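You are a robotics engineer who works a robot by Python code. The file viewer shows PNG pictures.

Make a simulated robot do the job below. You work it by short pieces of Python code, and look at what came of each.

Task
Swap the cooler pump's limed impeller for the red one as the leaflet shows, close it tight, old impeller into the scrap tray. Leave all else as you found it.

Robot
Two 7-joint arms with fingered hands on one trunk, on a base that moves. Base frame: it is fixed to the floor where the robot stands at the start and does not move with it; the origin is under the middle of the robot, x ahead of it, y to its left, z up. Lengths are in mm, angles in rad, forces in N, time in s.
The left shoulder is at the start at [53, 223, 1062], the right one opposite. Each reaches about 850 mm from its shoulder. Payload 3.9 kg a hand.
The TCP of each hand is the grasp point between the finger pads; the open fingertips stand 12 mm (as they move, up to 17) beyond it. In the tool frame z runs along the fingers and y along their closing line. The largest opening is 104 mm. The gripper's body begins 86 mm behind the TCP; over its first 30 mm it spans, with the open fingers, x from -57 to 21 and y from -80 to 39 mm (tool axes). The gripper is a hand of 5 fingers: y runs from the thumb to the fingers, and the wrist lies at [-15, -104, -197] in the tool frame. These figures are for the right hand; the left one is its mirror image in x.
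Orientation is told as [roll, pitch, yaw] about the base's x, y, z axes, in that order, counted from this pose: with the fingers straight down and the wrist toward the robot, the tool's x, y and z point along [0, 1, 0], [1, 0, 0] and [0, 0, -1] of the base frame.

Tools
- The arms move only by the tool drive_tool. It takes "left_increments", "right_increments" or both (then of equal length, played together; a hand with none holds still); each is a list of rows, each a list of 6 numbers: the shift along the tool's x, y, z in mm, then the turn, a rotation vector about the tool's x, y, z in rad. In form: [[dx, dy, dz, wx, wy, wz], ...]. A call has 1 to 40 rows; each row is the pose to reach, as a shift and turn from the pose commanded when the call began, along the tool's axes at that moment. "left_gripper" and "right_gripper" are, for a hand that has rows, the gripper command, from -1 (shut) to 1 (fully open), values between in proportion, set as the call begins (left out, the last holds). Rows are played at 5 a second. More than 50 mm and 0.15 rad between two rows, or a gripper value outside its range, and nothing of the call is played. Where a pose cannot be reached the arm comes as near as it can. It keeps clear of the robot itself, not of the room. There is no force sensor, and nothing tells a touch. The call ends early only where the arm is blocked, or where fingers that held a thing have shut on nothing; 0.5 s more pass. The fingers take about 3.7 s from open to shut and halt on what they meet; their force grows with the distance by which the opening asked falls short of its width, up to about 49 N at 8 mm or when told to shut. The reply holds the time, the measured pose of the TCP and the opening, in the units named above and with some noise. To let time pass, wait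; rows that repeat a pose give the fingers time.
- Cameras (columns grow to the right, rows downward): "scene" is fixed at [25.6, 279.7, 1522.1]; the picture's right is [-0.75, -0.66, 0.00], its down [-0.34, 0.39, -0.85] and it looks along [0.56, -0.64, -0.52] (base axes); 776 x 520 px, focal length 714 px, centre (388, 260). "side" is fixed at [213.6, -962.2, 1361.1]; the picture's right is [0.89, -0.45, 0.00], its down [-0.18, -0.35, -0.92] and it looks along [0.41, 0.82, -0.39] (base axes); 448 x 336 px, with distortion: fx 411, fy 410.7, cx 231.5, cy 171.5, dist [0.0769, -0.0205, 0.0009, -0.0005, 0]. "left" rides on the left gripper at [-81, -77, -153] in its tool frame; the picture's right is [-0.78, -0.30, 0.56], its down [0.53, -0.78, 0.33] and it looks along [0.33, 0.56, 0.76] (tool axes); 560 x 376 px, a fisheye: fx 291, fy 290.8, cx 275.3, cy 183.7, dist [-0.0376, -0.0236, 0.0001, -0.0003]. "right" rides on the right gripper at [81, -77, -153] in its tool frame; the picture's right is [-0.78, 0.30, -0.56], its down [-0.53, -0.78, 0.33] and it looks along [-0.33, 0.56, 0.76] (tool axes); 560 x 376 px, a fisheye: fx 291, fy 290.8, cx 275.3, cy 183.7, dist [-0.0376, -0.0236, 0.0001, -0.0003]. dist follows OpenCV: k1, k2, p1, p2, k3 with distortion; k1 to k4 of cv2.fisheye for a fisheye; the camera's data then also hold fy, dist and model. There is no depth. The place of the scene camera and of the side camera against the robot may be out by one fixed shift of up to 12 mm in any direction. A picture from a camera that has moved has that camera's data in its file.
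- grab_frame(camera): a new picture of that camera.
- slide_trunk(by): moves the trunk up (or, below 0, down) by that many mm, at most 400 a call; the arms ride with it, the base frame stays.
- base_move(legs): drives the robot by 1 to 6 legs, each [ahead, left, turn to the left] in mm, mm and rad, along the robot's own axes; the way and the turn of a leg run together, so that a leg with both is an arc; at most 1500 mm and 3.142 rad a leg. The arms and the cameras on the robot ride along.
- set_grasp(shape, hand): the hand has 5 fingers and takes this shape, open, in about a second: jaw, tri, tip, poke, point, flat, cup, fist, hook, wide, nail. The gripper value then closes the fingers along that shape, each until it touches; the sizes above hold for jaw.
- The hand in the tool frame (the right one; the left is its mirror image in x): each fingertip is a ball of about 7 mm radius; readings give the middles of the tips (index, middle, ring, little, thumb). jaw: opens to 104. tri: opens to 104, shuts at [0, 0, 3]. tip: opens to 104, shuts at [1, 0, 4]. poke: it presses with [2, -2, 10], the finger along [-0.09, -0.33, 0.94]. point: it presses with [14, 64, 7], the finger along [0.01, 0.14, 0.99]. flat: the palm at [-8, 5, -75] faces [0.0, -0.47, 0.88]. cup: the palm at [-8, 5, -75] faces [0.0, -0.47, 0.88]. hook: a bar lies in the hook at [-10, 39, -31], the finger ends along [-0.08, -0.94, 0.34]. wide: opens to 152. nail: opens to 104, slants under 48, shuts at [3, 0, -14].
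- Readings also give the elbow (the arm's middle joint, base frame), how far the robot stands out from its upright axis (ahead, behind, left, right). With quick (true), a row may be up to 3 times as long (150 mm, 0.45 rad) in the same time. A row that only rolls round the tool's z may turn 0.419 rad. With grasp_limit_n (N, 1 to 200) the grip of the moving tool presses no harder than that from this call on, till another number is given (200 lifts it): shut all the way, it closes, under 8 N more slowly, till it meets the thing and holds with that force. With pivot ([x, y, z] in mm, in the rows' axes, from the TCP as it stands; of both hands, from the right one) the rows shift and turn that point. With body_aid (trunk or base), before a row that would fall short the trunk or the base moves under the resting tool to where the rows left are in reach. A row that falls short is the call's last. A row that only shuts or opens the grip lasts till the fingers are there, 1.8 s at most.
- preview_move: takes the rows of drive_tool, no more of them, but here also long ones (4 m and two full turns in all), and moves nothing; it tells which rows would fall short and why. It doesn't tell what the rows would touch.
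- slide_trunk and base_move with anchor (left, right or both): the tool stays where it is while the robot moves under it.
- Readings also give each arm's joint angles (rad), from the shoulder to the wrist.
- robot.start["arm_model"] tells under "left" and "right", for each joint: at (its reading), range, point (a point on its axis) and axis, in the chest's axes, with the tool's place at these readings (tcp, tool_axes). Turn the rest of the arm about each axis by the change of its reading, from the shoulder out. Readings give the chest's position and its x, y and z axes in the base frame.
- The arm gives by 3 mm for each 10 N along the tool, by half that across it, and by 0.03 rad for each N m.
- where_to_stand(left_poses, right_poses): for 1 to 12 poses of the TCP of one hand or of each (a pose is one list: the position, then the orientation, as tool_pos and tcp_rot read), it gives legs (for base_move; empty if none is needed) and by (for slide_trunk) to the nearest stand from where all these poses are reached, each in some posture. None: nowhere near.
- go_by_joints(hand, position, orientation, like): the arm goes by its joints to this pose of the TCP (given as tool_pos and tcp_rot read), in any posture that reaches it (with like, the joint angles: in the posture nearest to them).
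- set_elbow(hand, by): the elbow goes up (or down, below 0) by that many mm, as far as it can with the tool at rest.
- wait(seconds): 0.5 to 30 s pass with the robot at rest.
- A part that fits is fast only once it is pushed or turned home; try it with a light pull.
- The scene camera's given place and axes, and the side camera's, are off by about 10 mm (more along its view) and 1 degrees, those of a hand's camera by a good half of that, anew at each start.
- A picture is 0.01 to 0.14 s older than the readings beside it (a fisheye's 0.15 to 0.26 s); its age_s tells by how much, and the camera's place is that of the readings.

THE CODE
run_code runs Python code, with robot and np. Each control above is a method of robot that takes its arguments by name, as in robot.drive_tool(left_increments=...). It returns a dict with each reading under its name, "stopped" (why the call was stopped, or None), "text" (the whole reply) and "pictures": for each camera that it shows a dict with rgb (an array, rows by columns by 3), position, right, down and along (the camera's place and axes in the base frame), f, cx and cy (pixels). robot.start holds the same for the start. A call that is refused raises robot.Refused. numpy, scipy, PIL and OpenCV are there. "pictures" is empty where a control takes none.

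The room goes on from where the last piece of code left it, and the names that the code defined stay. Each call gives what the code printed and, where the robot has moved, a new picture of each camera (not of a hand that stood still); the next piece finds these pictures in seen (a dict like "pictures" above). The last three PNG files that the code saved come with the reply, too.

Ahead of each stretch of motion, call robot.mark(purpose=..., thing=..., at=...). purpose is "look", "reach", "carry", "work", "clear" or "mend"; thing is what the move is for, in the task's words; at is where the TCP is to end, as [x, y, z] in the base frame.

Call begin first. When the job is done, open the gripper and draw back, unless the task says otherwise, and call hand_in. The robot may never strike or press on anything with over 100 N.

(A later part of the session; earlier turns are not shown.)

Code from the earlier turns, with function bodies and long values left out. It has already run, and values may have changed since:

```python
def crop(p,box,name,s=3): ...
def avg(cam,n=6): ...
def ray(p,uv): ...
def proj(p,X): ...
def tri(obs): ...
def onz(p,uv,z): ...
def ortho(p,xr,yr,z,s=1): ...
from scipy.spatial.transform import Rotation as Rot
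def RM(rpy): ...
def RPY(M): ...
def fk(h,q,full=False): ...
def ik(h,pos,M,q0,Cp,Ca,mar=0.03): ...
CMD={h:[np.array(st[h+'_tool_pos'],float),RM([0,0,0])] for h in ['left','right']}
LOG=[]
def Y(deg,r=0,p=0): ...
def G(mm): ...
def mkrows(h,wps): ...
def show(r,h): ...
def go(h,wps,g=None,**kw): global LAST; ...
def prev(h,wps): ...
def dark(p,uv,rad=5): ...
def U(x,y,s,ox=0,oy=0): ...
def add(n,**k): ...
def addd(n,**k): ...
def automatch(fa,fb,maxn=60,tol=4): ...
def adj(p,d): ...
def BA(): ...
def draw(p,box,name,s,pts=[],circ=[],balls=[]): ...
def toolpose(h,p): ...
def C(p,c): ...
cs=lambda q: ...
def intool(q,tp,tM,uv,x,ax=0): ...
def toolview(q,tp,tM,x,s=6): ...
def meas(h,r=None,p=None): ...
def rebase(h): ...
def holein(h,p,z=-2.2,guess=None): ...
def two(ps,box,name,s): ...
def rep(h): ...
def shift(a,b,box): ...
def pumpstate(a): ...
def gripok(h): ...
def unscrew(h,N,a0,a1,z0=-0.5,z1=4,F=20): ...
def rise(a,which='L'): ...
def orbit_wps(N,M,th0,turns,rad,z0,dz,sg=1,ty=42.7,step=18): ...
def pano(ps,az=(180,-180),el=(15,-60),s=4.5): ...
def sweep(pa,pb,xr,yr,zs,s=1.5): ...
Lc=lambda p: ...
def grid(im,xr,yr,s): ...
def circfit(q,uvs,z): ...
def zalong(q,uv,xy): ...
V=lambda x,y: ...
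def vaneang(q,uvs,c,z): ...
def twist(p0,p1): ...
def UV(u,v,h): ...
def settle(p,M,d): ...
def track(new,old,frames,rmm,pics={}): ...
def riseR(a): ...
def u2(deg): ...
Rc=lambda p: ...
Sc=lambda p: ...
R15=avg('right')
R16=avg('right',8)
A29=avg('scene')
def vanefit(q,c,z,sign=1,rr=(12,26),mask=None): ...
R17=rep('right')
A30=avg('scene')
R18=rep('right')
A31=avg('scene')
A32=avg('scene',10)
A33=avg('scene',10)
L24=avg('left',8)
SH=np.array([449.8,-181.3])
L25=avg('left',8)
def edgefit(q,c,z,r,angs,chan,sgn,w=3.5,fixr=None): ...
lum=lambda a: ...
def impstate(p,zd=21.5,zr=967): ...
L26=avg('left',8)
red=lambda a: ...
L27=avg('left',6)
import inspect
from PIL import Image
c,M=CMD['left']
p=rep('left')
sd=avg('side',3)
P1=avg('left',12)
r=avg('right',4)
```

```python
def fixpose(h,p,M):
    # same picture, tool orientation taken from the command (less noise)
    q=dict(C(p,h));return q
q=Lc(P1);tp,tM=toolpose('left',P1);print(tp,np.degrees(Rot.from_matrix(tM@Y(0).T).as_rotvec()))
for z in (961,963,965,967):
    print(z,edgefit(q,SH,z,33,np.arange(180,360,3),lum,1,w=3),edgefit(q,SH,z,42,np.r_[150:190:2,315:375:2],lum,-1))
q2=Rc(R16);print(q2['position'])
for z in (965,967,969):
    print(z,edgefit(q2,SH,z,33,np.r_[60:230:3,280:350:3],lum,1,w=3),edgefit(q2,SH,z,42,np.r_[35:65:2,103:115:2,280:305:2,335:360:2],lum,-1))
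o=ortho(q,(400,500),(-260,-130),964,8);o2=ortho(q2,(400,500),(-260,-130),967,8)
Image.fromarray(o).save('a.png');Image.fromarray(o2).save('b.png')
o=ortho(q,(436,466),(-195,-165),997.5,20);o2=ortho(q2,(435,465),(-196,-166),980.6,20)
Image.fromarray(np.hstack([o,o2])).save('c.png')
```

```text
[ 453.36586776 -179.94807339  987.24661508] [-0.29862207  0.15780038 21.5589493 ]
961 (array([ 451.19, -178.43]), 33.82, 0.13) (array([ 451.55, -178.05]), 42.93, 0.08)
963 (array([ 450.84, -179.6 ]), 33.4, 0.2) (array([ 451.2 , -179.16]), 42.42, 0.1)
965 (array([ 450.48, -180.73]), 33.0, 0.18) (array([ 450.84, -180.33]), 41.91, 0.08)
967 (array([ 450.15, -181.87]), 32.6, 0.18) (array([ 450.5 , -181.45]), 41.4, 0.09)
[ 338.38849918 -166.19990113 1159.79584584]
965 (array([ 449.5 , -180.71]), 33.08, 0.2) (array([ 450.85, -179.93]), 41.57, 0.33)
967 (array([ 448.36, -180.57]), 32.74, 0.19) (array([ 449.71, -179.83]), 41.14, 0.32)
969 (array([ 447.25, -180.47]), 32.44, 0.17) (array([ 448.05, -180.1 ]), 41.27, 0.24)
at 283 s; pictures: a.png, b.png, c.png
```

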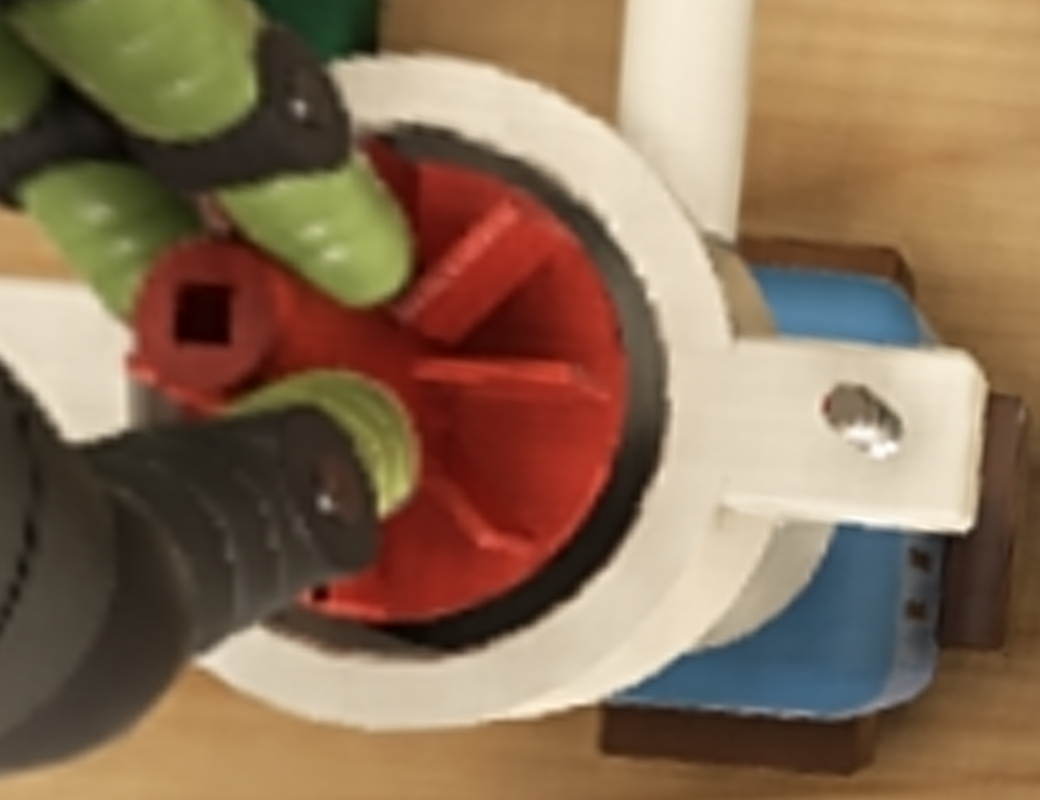

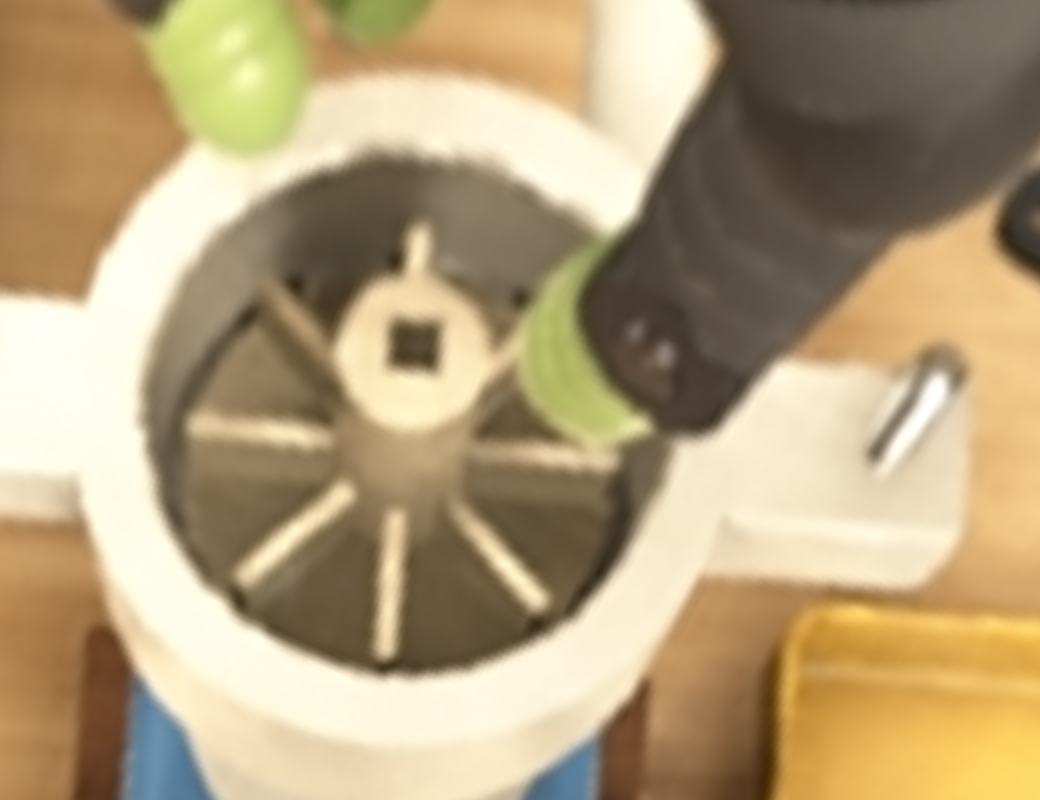

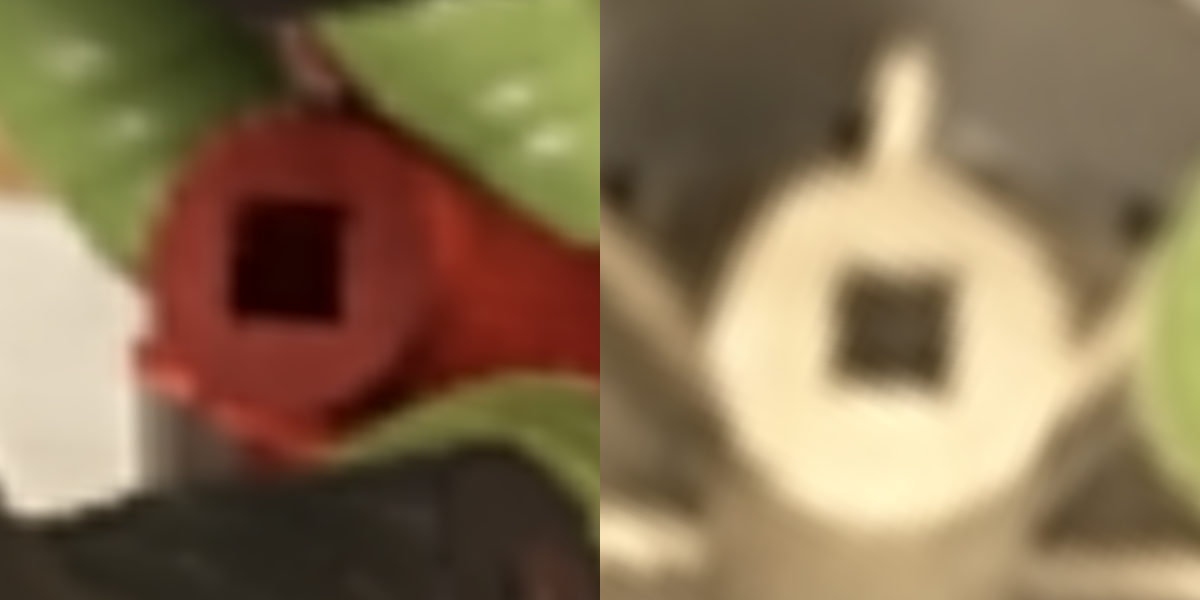

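```python
qs=Sc(A33)
ri=edgefit(qs,SH,967,33,np.arange(0,360,4),lum,1,w=3);print('scene rim in',ri)
Image.fromarray(np.hstack([ortho(Sc(x),(ri[0][0]-15,ri[0][0]+15),(ri[0][1]-15,ri[0][1]+15),967,20) for x in (A32,A33)])).save('a.png')
print(qs['position'])
q=Lc(P1)
Rl=lambda a:(a[...,0]/255)**2.2
Bl=lambda a:(a[...,2]/255)**2.2
Rg=lambda a:a[...,0]
for nm,f in (('lin',Rl),('gam',Rg),('red',red)):
    print(nm,edgefit(q,(451.5,-179.5),963.5,28.5,np.r_[182:350:2],f,-1,w=2))
for nm,f in (('lin',Bl),('gam',lum)):
    print(nm,edgefit(q,SH,965,33,np.arange(160,360,3),f,1,w=2),edgefit(q,SH,965,42,np.r_[145:190:2,315:370:2],f,-1))
o=ortho(q,(415,490),(-220,-145),978,14);Image.fromarray(o).save('b.png')
o=ortho(q,(415,490),(-220,-145),965,14);Image.fromarray(o).save('c.png')
```

```text
scene rim in (array([ 448.98, -179.99]), 32.7, 0.2)
[  28.60104932  280.44927081 1515.46066047]
lin (array([ 451.85, -178.62]), 29.1, 0.18)
gam (array([ 451.8 , -178.61]), 29.32, 0.13)
red (array([ 451.8 , -178.88]), 29.12, 0.1)
lin (array([ 450.55, -180.57]), 33.39, 0.15) (array([ 450.77, -180.56]), 41.72, 0.09)
gam (array([ 450.52, -180.7 ]), 33.03, 0.19) (array([ 450.83, -180.39]), 41.9, 0.1)
at 283 s; pictures: a.png, b.png, c.png
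```

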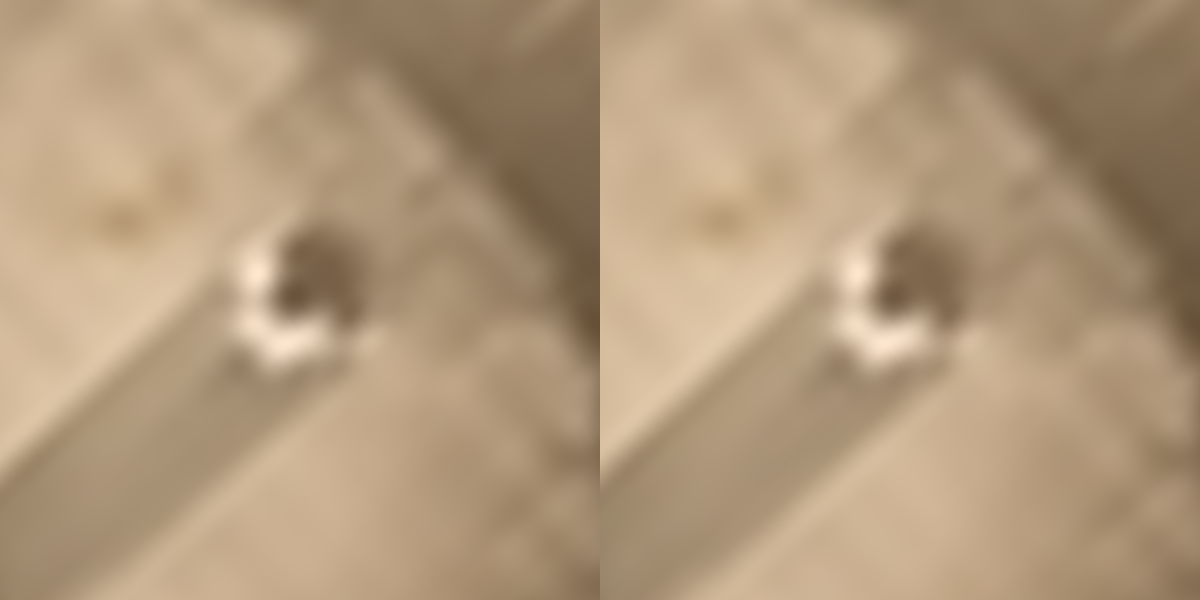

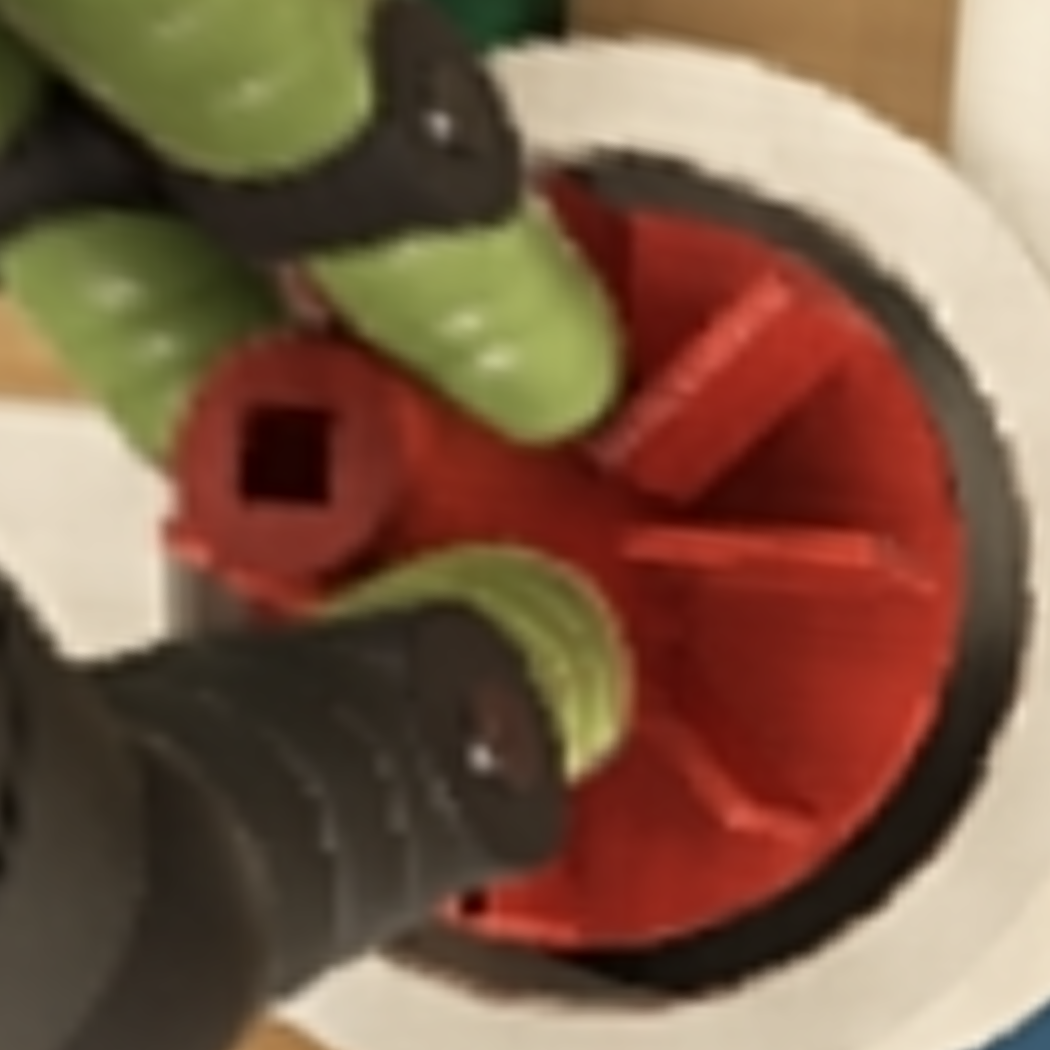

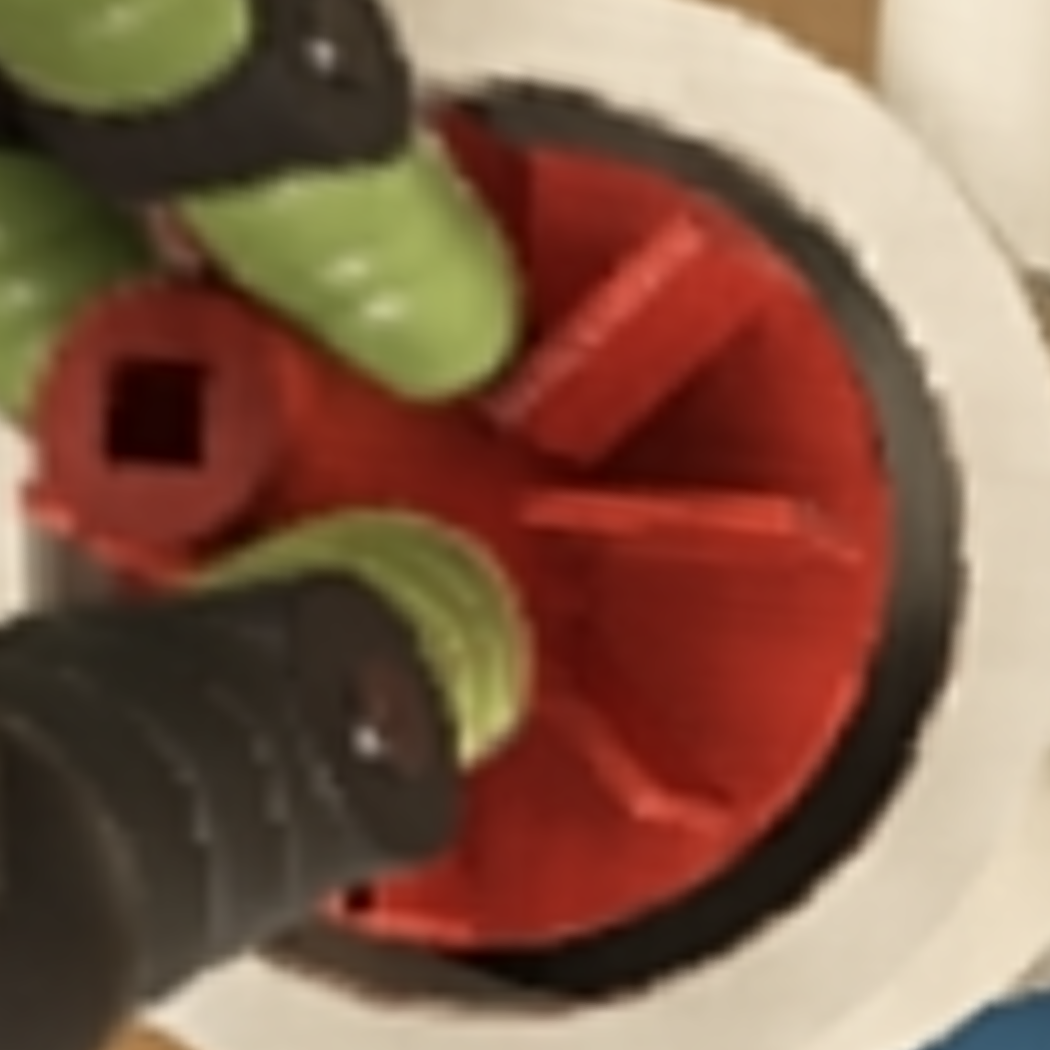

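```python
def imp2(p):
    q=Lc(p);z=965.
    for i in range(2):
        ri=edgefit(q,SH,z,33,np.arange(180,360,3),Bl,1,w=3);ro=edgefit(q,SH,z,42,np.r_[150:190:2,315:370:2],Bl,-1)
        z=q['position'][2]-(q['position'][2]-z)*37.55/((ri[1]+ro[1])/2)
    ri=edgefit(q,SH,z,33,np.arange(180,360,3),Bl,1,w=3);ro=edgefit(q,SH,z,42,np.r_[150:190:2,315:370:2],Bl,-1);c=(ri[0]+ro[0])/2
    d=edgefit(q,c,z,28.7,np.r_[182:350:2],red,-1,w=3)
    uv=holein('left',p,-8)[0]
    print('   tcp above rim',round(toolpose('left',p)[0][2]-z,1),'tcp-axis',(toolpose('left',p)[0][:2]-c).round(1),'disc at rim level',(d[0]-c).round(2),d[1],'top(+34.6)',(onz(q,uv,z+34.6)[:2]-c).round(2),uv)
    return c,z
for x in (L25,L26,L27,P1):imp2(x)
c,M=CMD['left'];M2=Y(19.8)
go('left',[(c+[-0.3,-0.6,2.5],M2),(c+[-0.8,-1.5,3.0],M2),(c+[-0.8,-1.5,2.6],M2)])
P2=rep('left');imp2(P2)
two([P1,P2],(230,180,400,335),'l.png',4)
```

```text
tcp above rim 40.0 tcp-axis [-1.8 -0.6] disc at rim level [-1.24 -4.21] 24.43 top(+34.6) [ 0.54 10.19] [268.1 244.7]
   tcp above rim 31.0 tcp-axis [1.3 0.7] disc at rim level [1.39 5.91] 30.43 top(+34.6) [1.55 4.57] [268.5 246. ]
   tcp above rim 23.3 tcp-axis [2.6 0.3] disc at rim level [1.14 0.89] 28.87 top(+34.6) [ 1.06 -1.37] [268.7 246. ]
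   tcp above rim 22.3 tcp-axis [2.7 0.6] disc at rim level [0.89 0.82] 28.87 top(+34.6) [ 1.85 -0.36] [266.7 244.7]
left t 284.4 stop None pos [451.0, -182.1, 988.7] cmd [ 453.1 -182.3  986.6] rot [-0.2  0.3 19.7] cmd [ 0.   0.  19.8] open 9.3
   tips [[-9.3, 8.1, 3.6], [9.9, 11.2, 4.2], [1.7, -13.1, 2.1]] [ 451.3 -182.1  988.1] (array([267.8, 244.9]), array([ 4.6,  3.2, -2.2]))
   tcp above rim 22.2 tcp-axis [ 1.8 -0.4] disc at rim level [ 0.14 -0.42] 28.69 top(+34.6) [ 0.72 -2.12] [267.8 244.9]
at 284 s; pictures: scene, side, l.png
```

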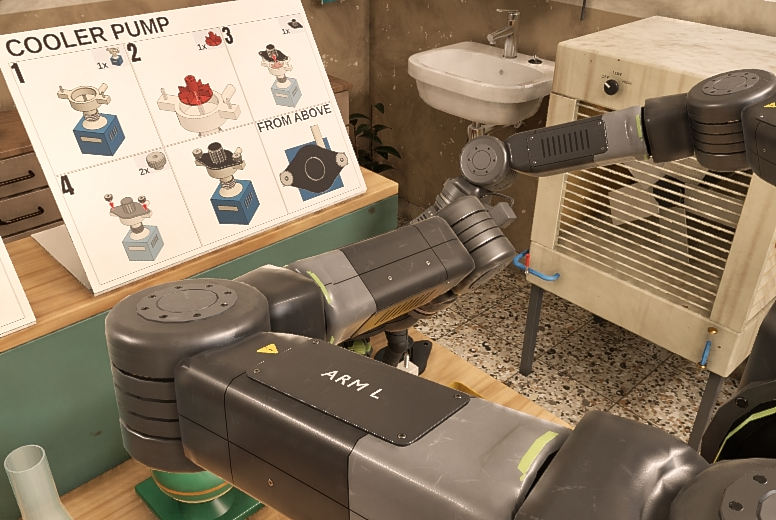

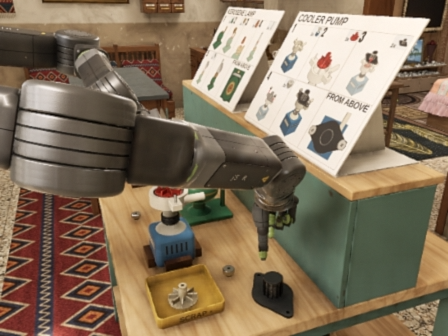

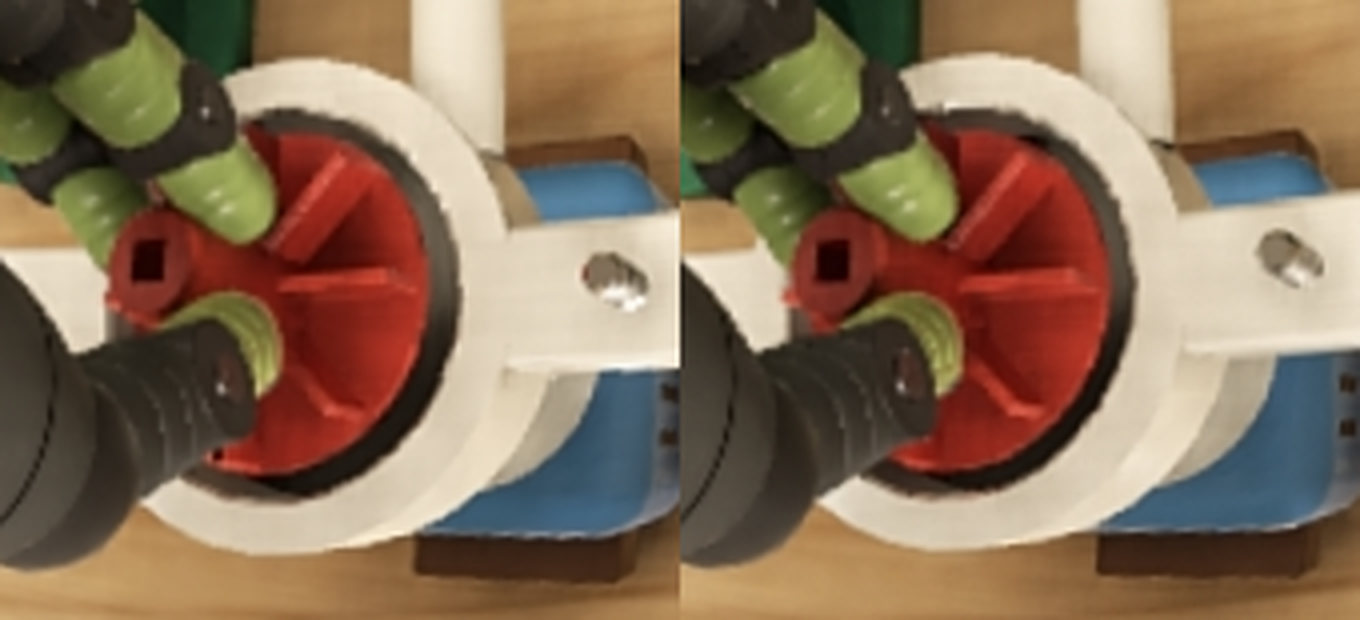

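```python
c,M=CMD['left']
go('left',[(c+[-0.2,0.1,-1.5],M),(c+[-0.3,0.2,-3.2],M),(c+[-0.4,0.3,-4.7],M),(c+[-0.4,0.3,-5],M)])
P3=rep('left');imp2(P3)
two([P2,P3],(230,180,400,335),'l.png',4)
```

```text
left t 285.4 stop None pos [451.1, -181.6, 982.6] cmd [ 452.7 -182.   981.6] rot [-0.2  0.3 19.7] cmd [ 0.   0.  19.8] open 9.3
   tips [[-9.3, 8.1, 3.6], [9.9, 11.2, 4.2], [1.7, -13.1, 2.1]] [ 451.2 -181.3  982.5] (array([267.5, 245.7]), array([ 4.9,  2.8, -2.2]))
   tcp above rim 16.9 tcp-axis [ 1.6 -0.2] disc at rim level [-1.14 -3.21] 27.77 top(+34.6) [-1.35 -5.46] [267.5 245.7]
at 285 s; pictures: scene, left, side, l.png
```

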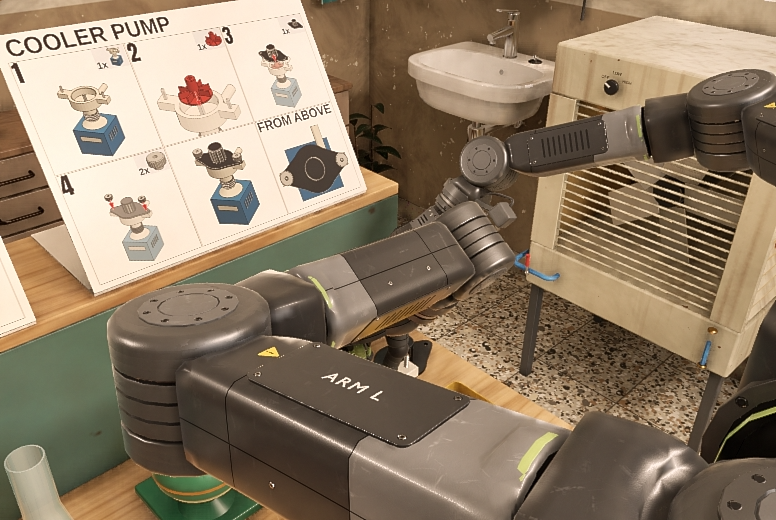

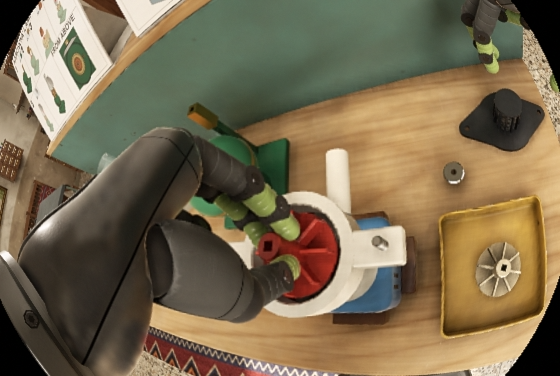

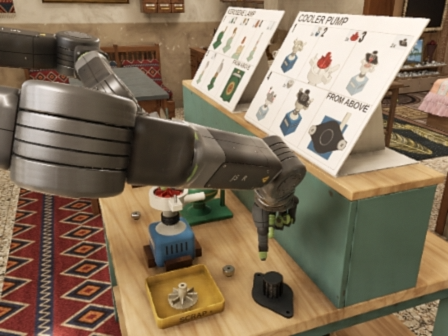

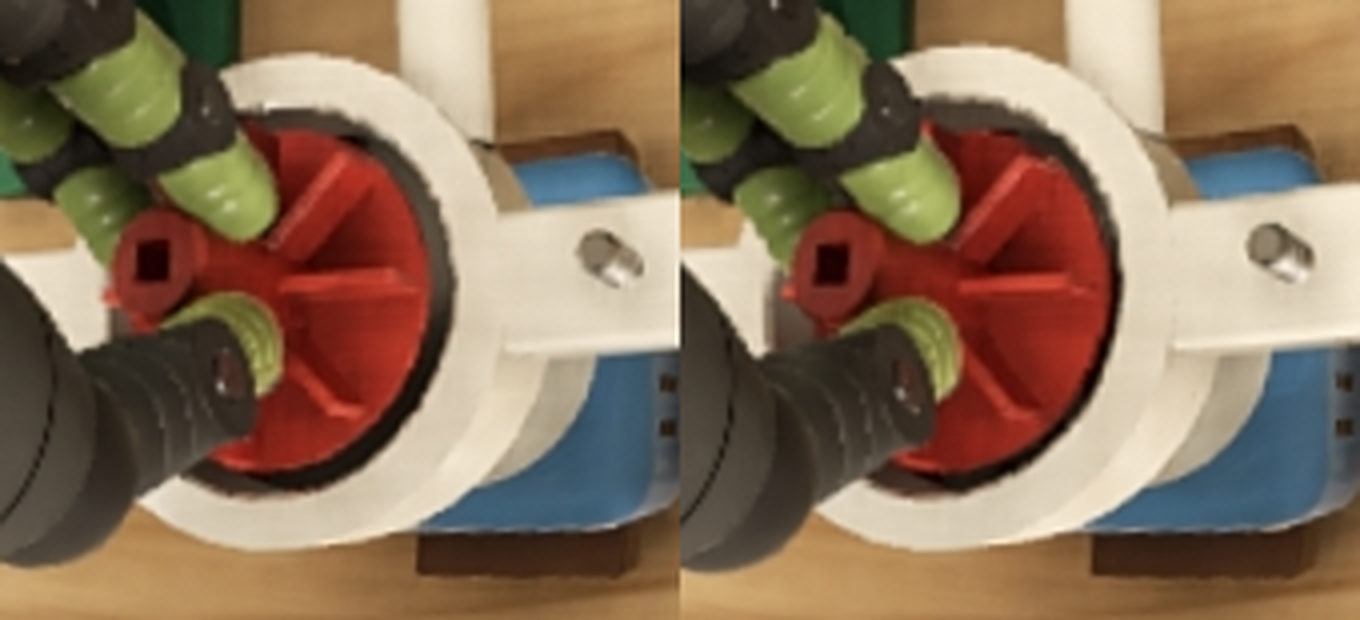

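```python
c,M=CMD['left']
go('left',[(c+[-0.4,0,-4],M),(c+[-0.7,0,-8],M),(c+[-0.8,0,-11.5],M),(c+[-0.8,0,-14],M),(c+[-0.8,0,-15.5],M),(c+[-0.8,0,-16],M)])
def hubtop(p):
    c,z=imp2(p);q=Lc(p);uv=holein('left',p,-9)[0]
    zs=np.arange(0,40,.1);e=[np.linalg.norm(onz(q,uv,z+d)[:2]-c) for d in zs];i=int(np.argmin(e));print('   hub top above rim',round(zs[i],1),'res',round(e[i],2))
P4=rep('left');hubtop(P3);hubtop(P4)
two([P3,P4],(230,180,400,335),'l.png',4)
```

```text
left t 287.1 stop None pos [449.1, -182.9, 972.2] cmd [ 451.9 -182.   965.6] rot [-0.3 -0.1 19.5] cmd [ 0.   0.  19.8] open 9.9
   tips [[-7.8, 7.7, 3.3], [10.3, 11.3, 2.6], [-0.6, -14.0, 2.7]] [ 450.8 -182.7  972.1] (array([267.2, 247.5]), array([ 5.5,  1.9, -2.2]))
   tcp above rim 16.9 tcp-axis [ 1.6 -0.2] disc at rim level [-1.14 -3.21] 27.77 top(+34.6) [-1.35 -5.46] [267.5 245.7]
   hub top above rim 26.9 res 0.56
   tcp above rim 4.9 tcp-axis [ 1.5 -1.5] disc at rim level [-2.61 -6.19] 26.3 top(+34.6) [ -5.68 -15.06] [267.2 247.5]
   hub top above rim 13.2 res 0.18
at 287 s; pictures: scene, left, side, l.png
```

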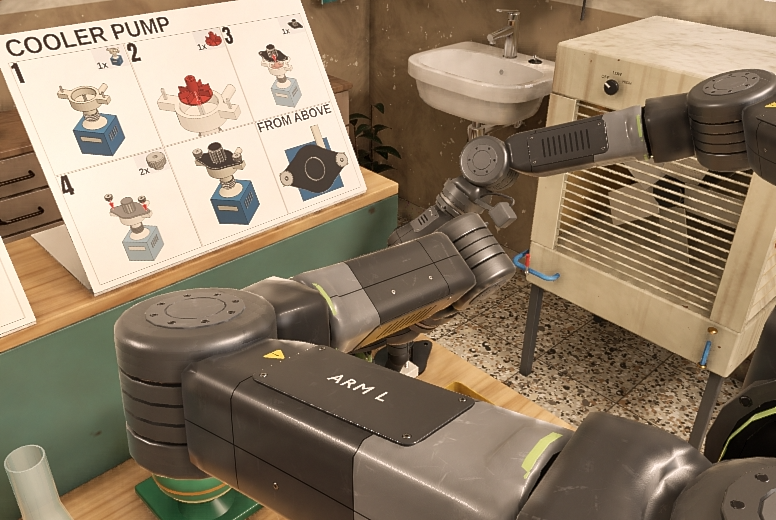

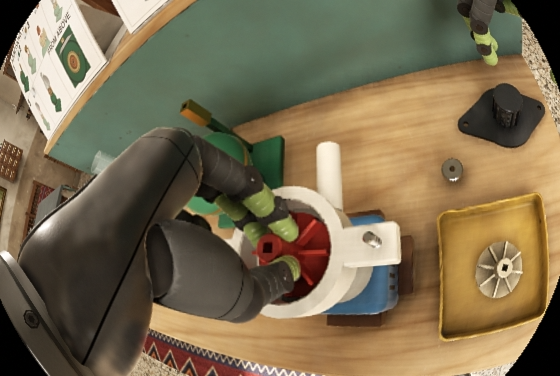

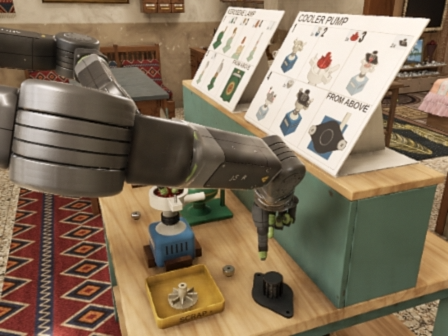

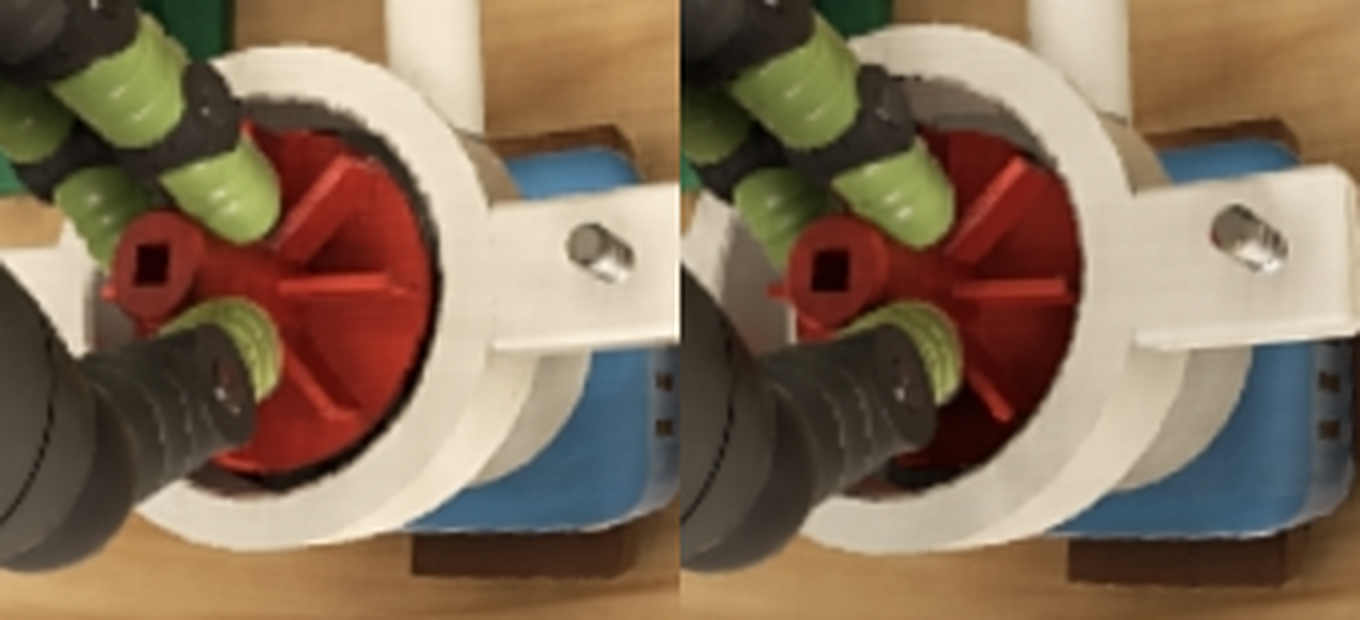

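```python
c,M=CMD['left']
robot.mark(purpose='work',thing='red impeller: light pull to check the fit',at=[451,-182,973])
go('left',[(c+[0.2,0.2,3],M),(c+[0.3,0.3,5.0],M),(c+[0.3,0.3,5.9],M),(c+[0.3,0.3,6.0],M)])
P5=rep('left');hubtop(P5)
two([P4,P5],(230,180,400,335),'l.png',4)
for h,p_,M_,r_ in LOG:
    if h=='right' and abs(p_[1]+181)<5 and p_[2]<1030: print(round(r_['time'],1) if 'time' in r_ else '',p_.round(1),r_['right_tool_pos'])
```

```text
left t 288.1 stop None pos [450.2, -182.7, 974.2] cmd [ 452.2 -181.7  971.6] rot [-0.2  0.  19.7] cmd [ 0.   0.  19.8] open 10.1
   tips [[-8.1, 7.4, 4.5], [10.3, 11.3, 2.6], [-0.5, -12.9, 1.9]] [ 450.8 -182.5  973.4] (array([267.6, 247.2]), array([ 5.2,  1.9, -2.2]))
   tcp above rim 5.9 tcp-axis [ 1.  -1.2] disc at rim level [-2.7 -6. ] 26.41 top(+34.6) [ -5.52 -14.29] [267.6 247.2]
   hub top above rim 14.1 res 0.44
 [ 448.7 -181.8 1000. ] [448.6, -182.0, 1000.0]
 [ 448.7 -181.8 1000. ] [449.0, -181.9, 1000.0]
 [ 448.7 -181.8 1006. ] [448.2, -182.4, 1005.5]
 [ 448.7 -181.8 1020. ] [448.9, -181.8, 1018.4]
 [ 449.2 -181.  1012. ] [448.0, -180.8, 1011.2]
 [ 449.5 -180.3  976. ] [451.0, -180.6, 975.6]
 [ 449.5 -180.3  976. ] [450.9, -180.7, 975.8]
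 [ 449.5 -180.3  981. ] [448.9, -180.5, 980.9]
 [ 449.5 -180.3 1028. ] [450.3, -179.4, 1029.5]
at 288 s; pictures: scene, side, l.png
```

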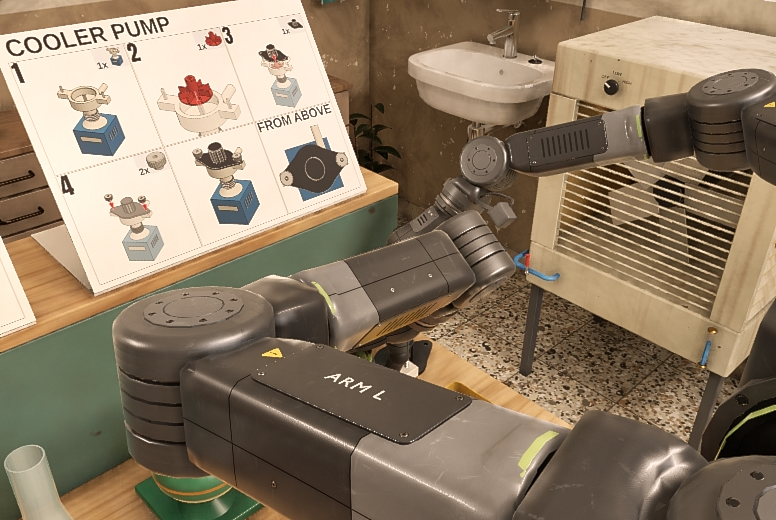

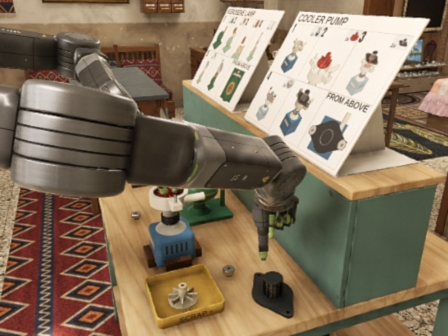

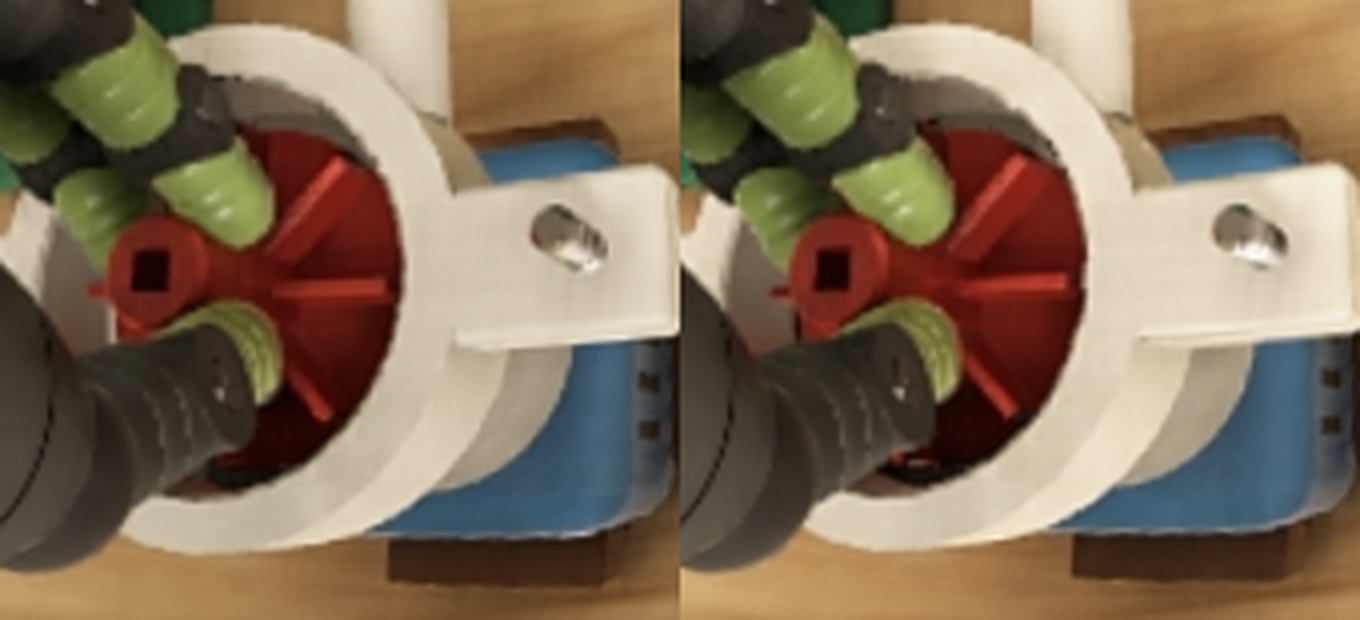

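```python
c,M=CMD['left']
go('left',[(c+[0,0,1.0],M),(c+[0,0,1.1],M)])
P6=rep('left');hubtop(P6)
for x in (P5,P6): print('lug',shift(P4,x,(345,222,398,268)),'vanes',shift(P4,x,(302,232,324,270)),'hub',shift(P4,x,(260,238,278,256)))
two([P4,P6],(230,180,400,335),'l.png',4)
```

```text
left t 288.9 stop None pos [450.1, -182.4, 974.4] cmd [ 452.2 -181.7  972.7] rot [-0.2  0.1 19.7] cmd [ 0.   0.  19.8] open 10.0
   tips [[-8.9, 7.4, 3.0], [10.3, 11.3, 2.6], [-0.5, -12.9, 1.9]] [ 450.7 -182.2  973.6] (array([267.8, 246.4]), array([ 4.9,  2.3, -2.2]))
   tcp above rim 6.1 tcp-axis [ 0.8 -1. ] disc at rim level [-2.72 -6.19] 26.3 top(+34.6) [ -5.29 -13.97] [267.8 246.4]
   hub top above rim 14.6 res 0.29
lug (0.4, -0.6, 0.97) vanes (0.8, -1.2, 0.97) hub (0.4, -0.2, 0.98)
lug (1.2, -1.0, 0.97) vanes (1.4, -1.4, 0.96) hub (0.8, -0.8, 0.97)
at 289 s; pictures: scene, side, l.png
```

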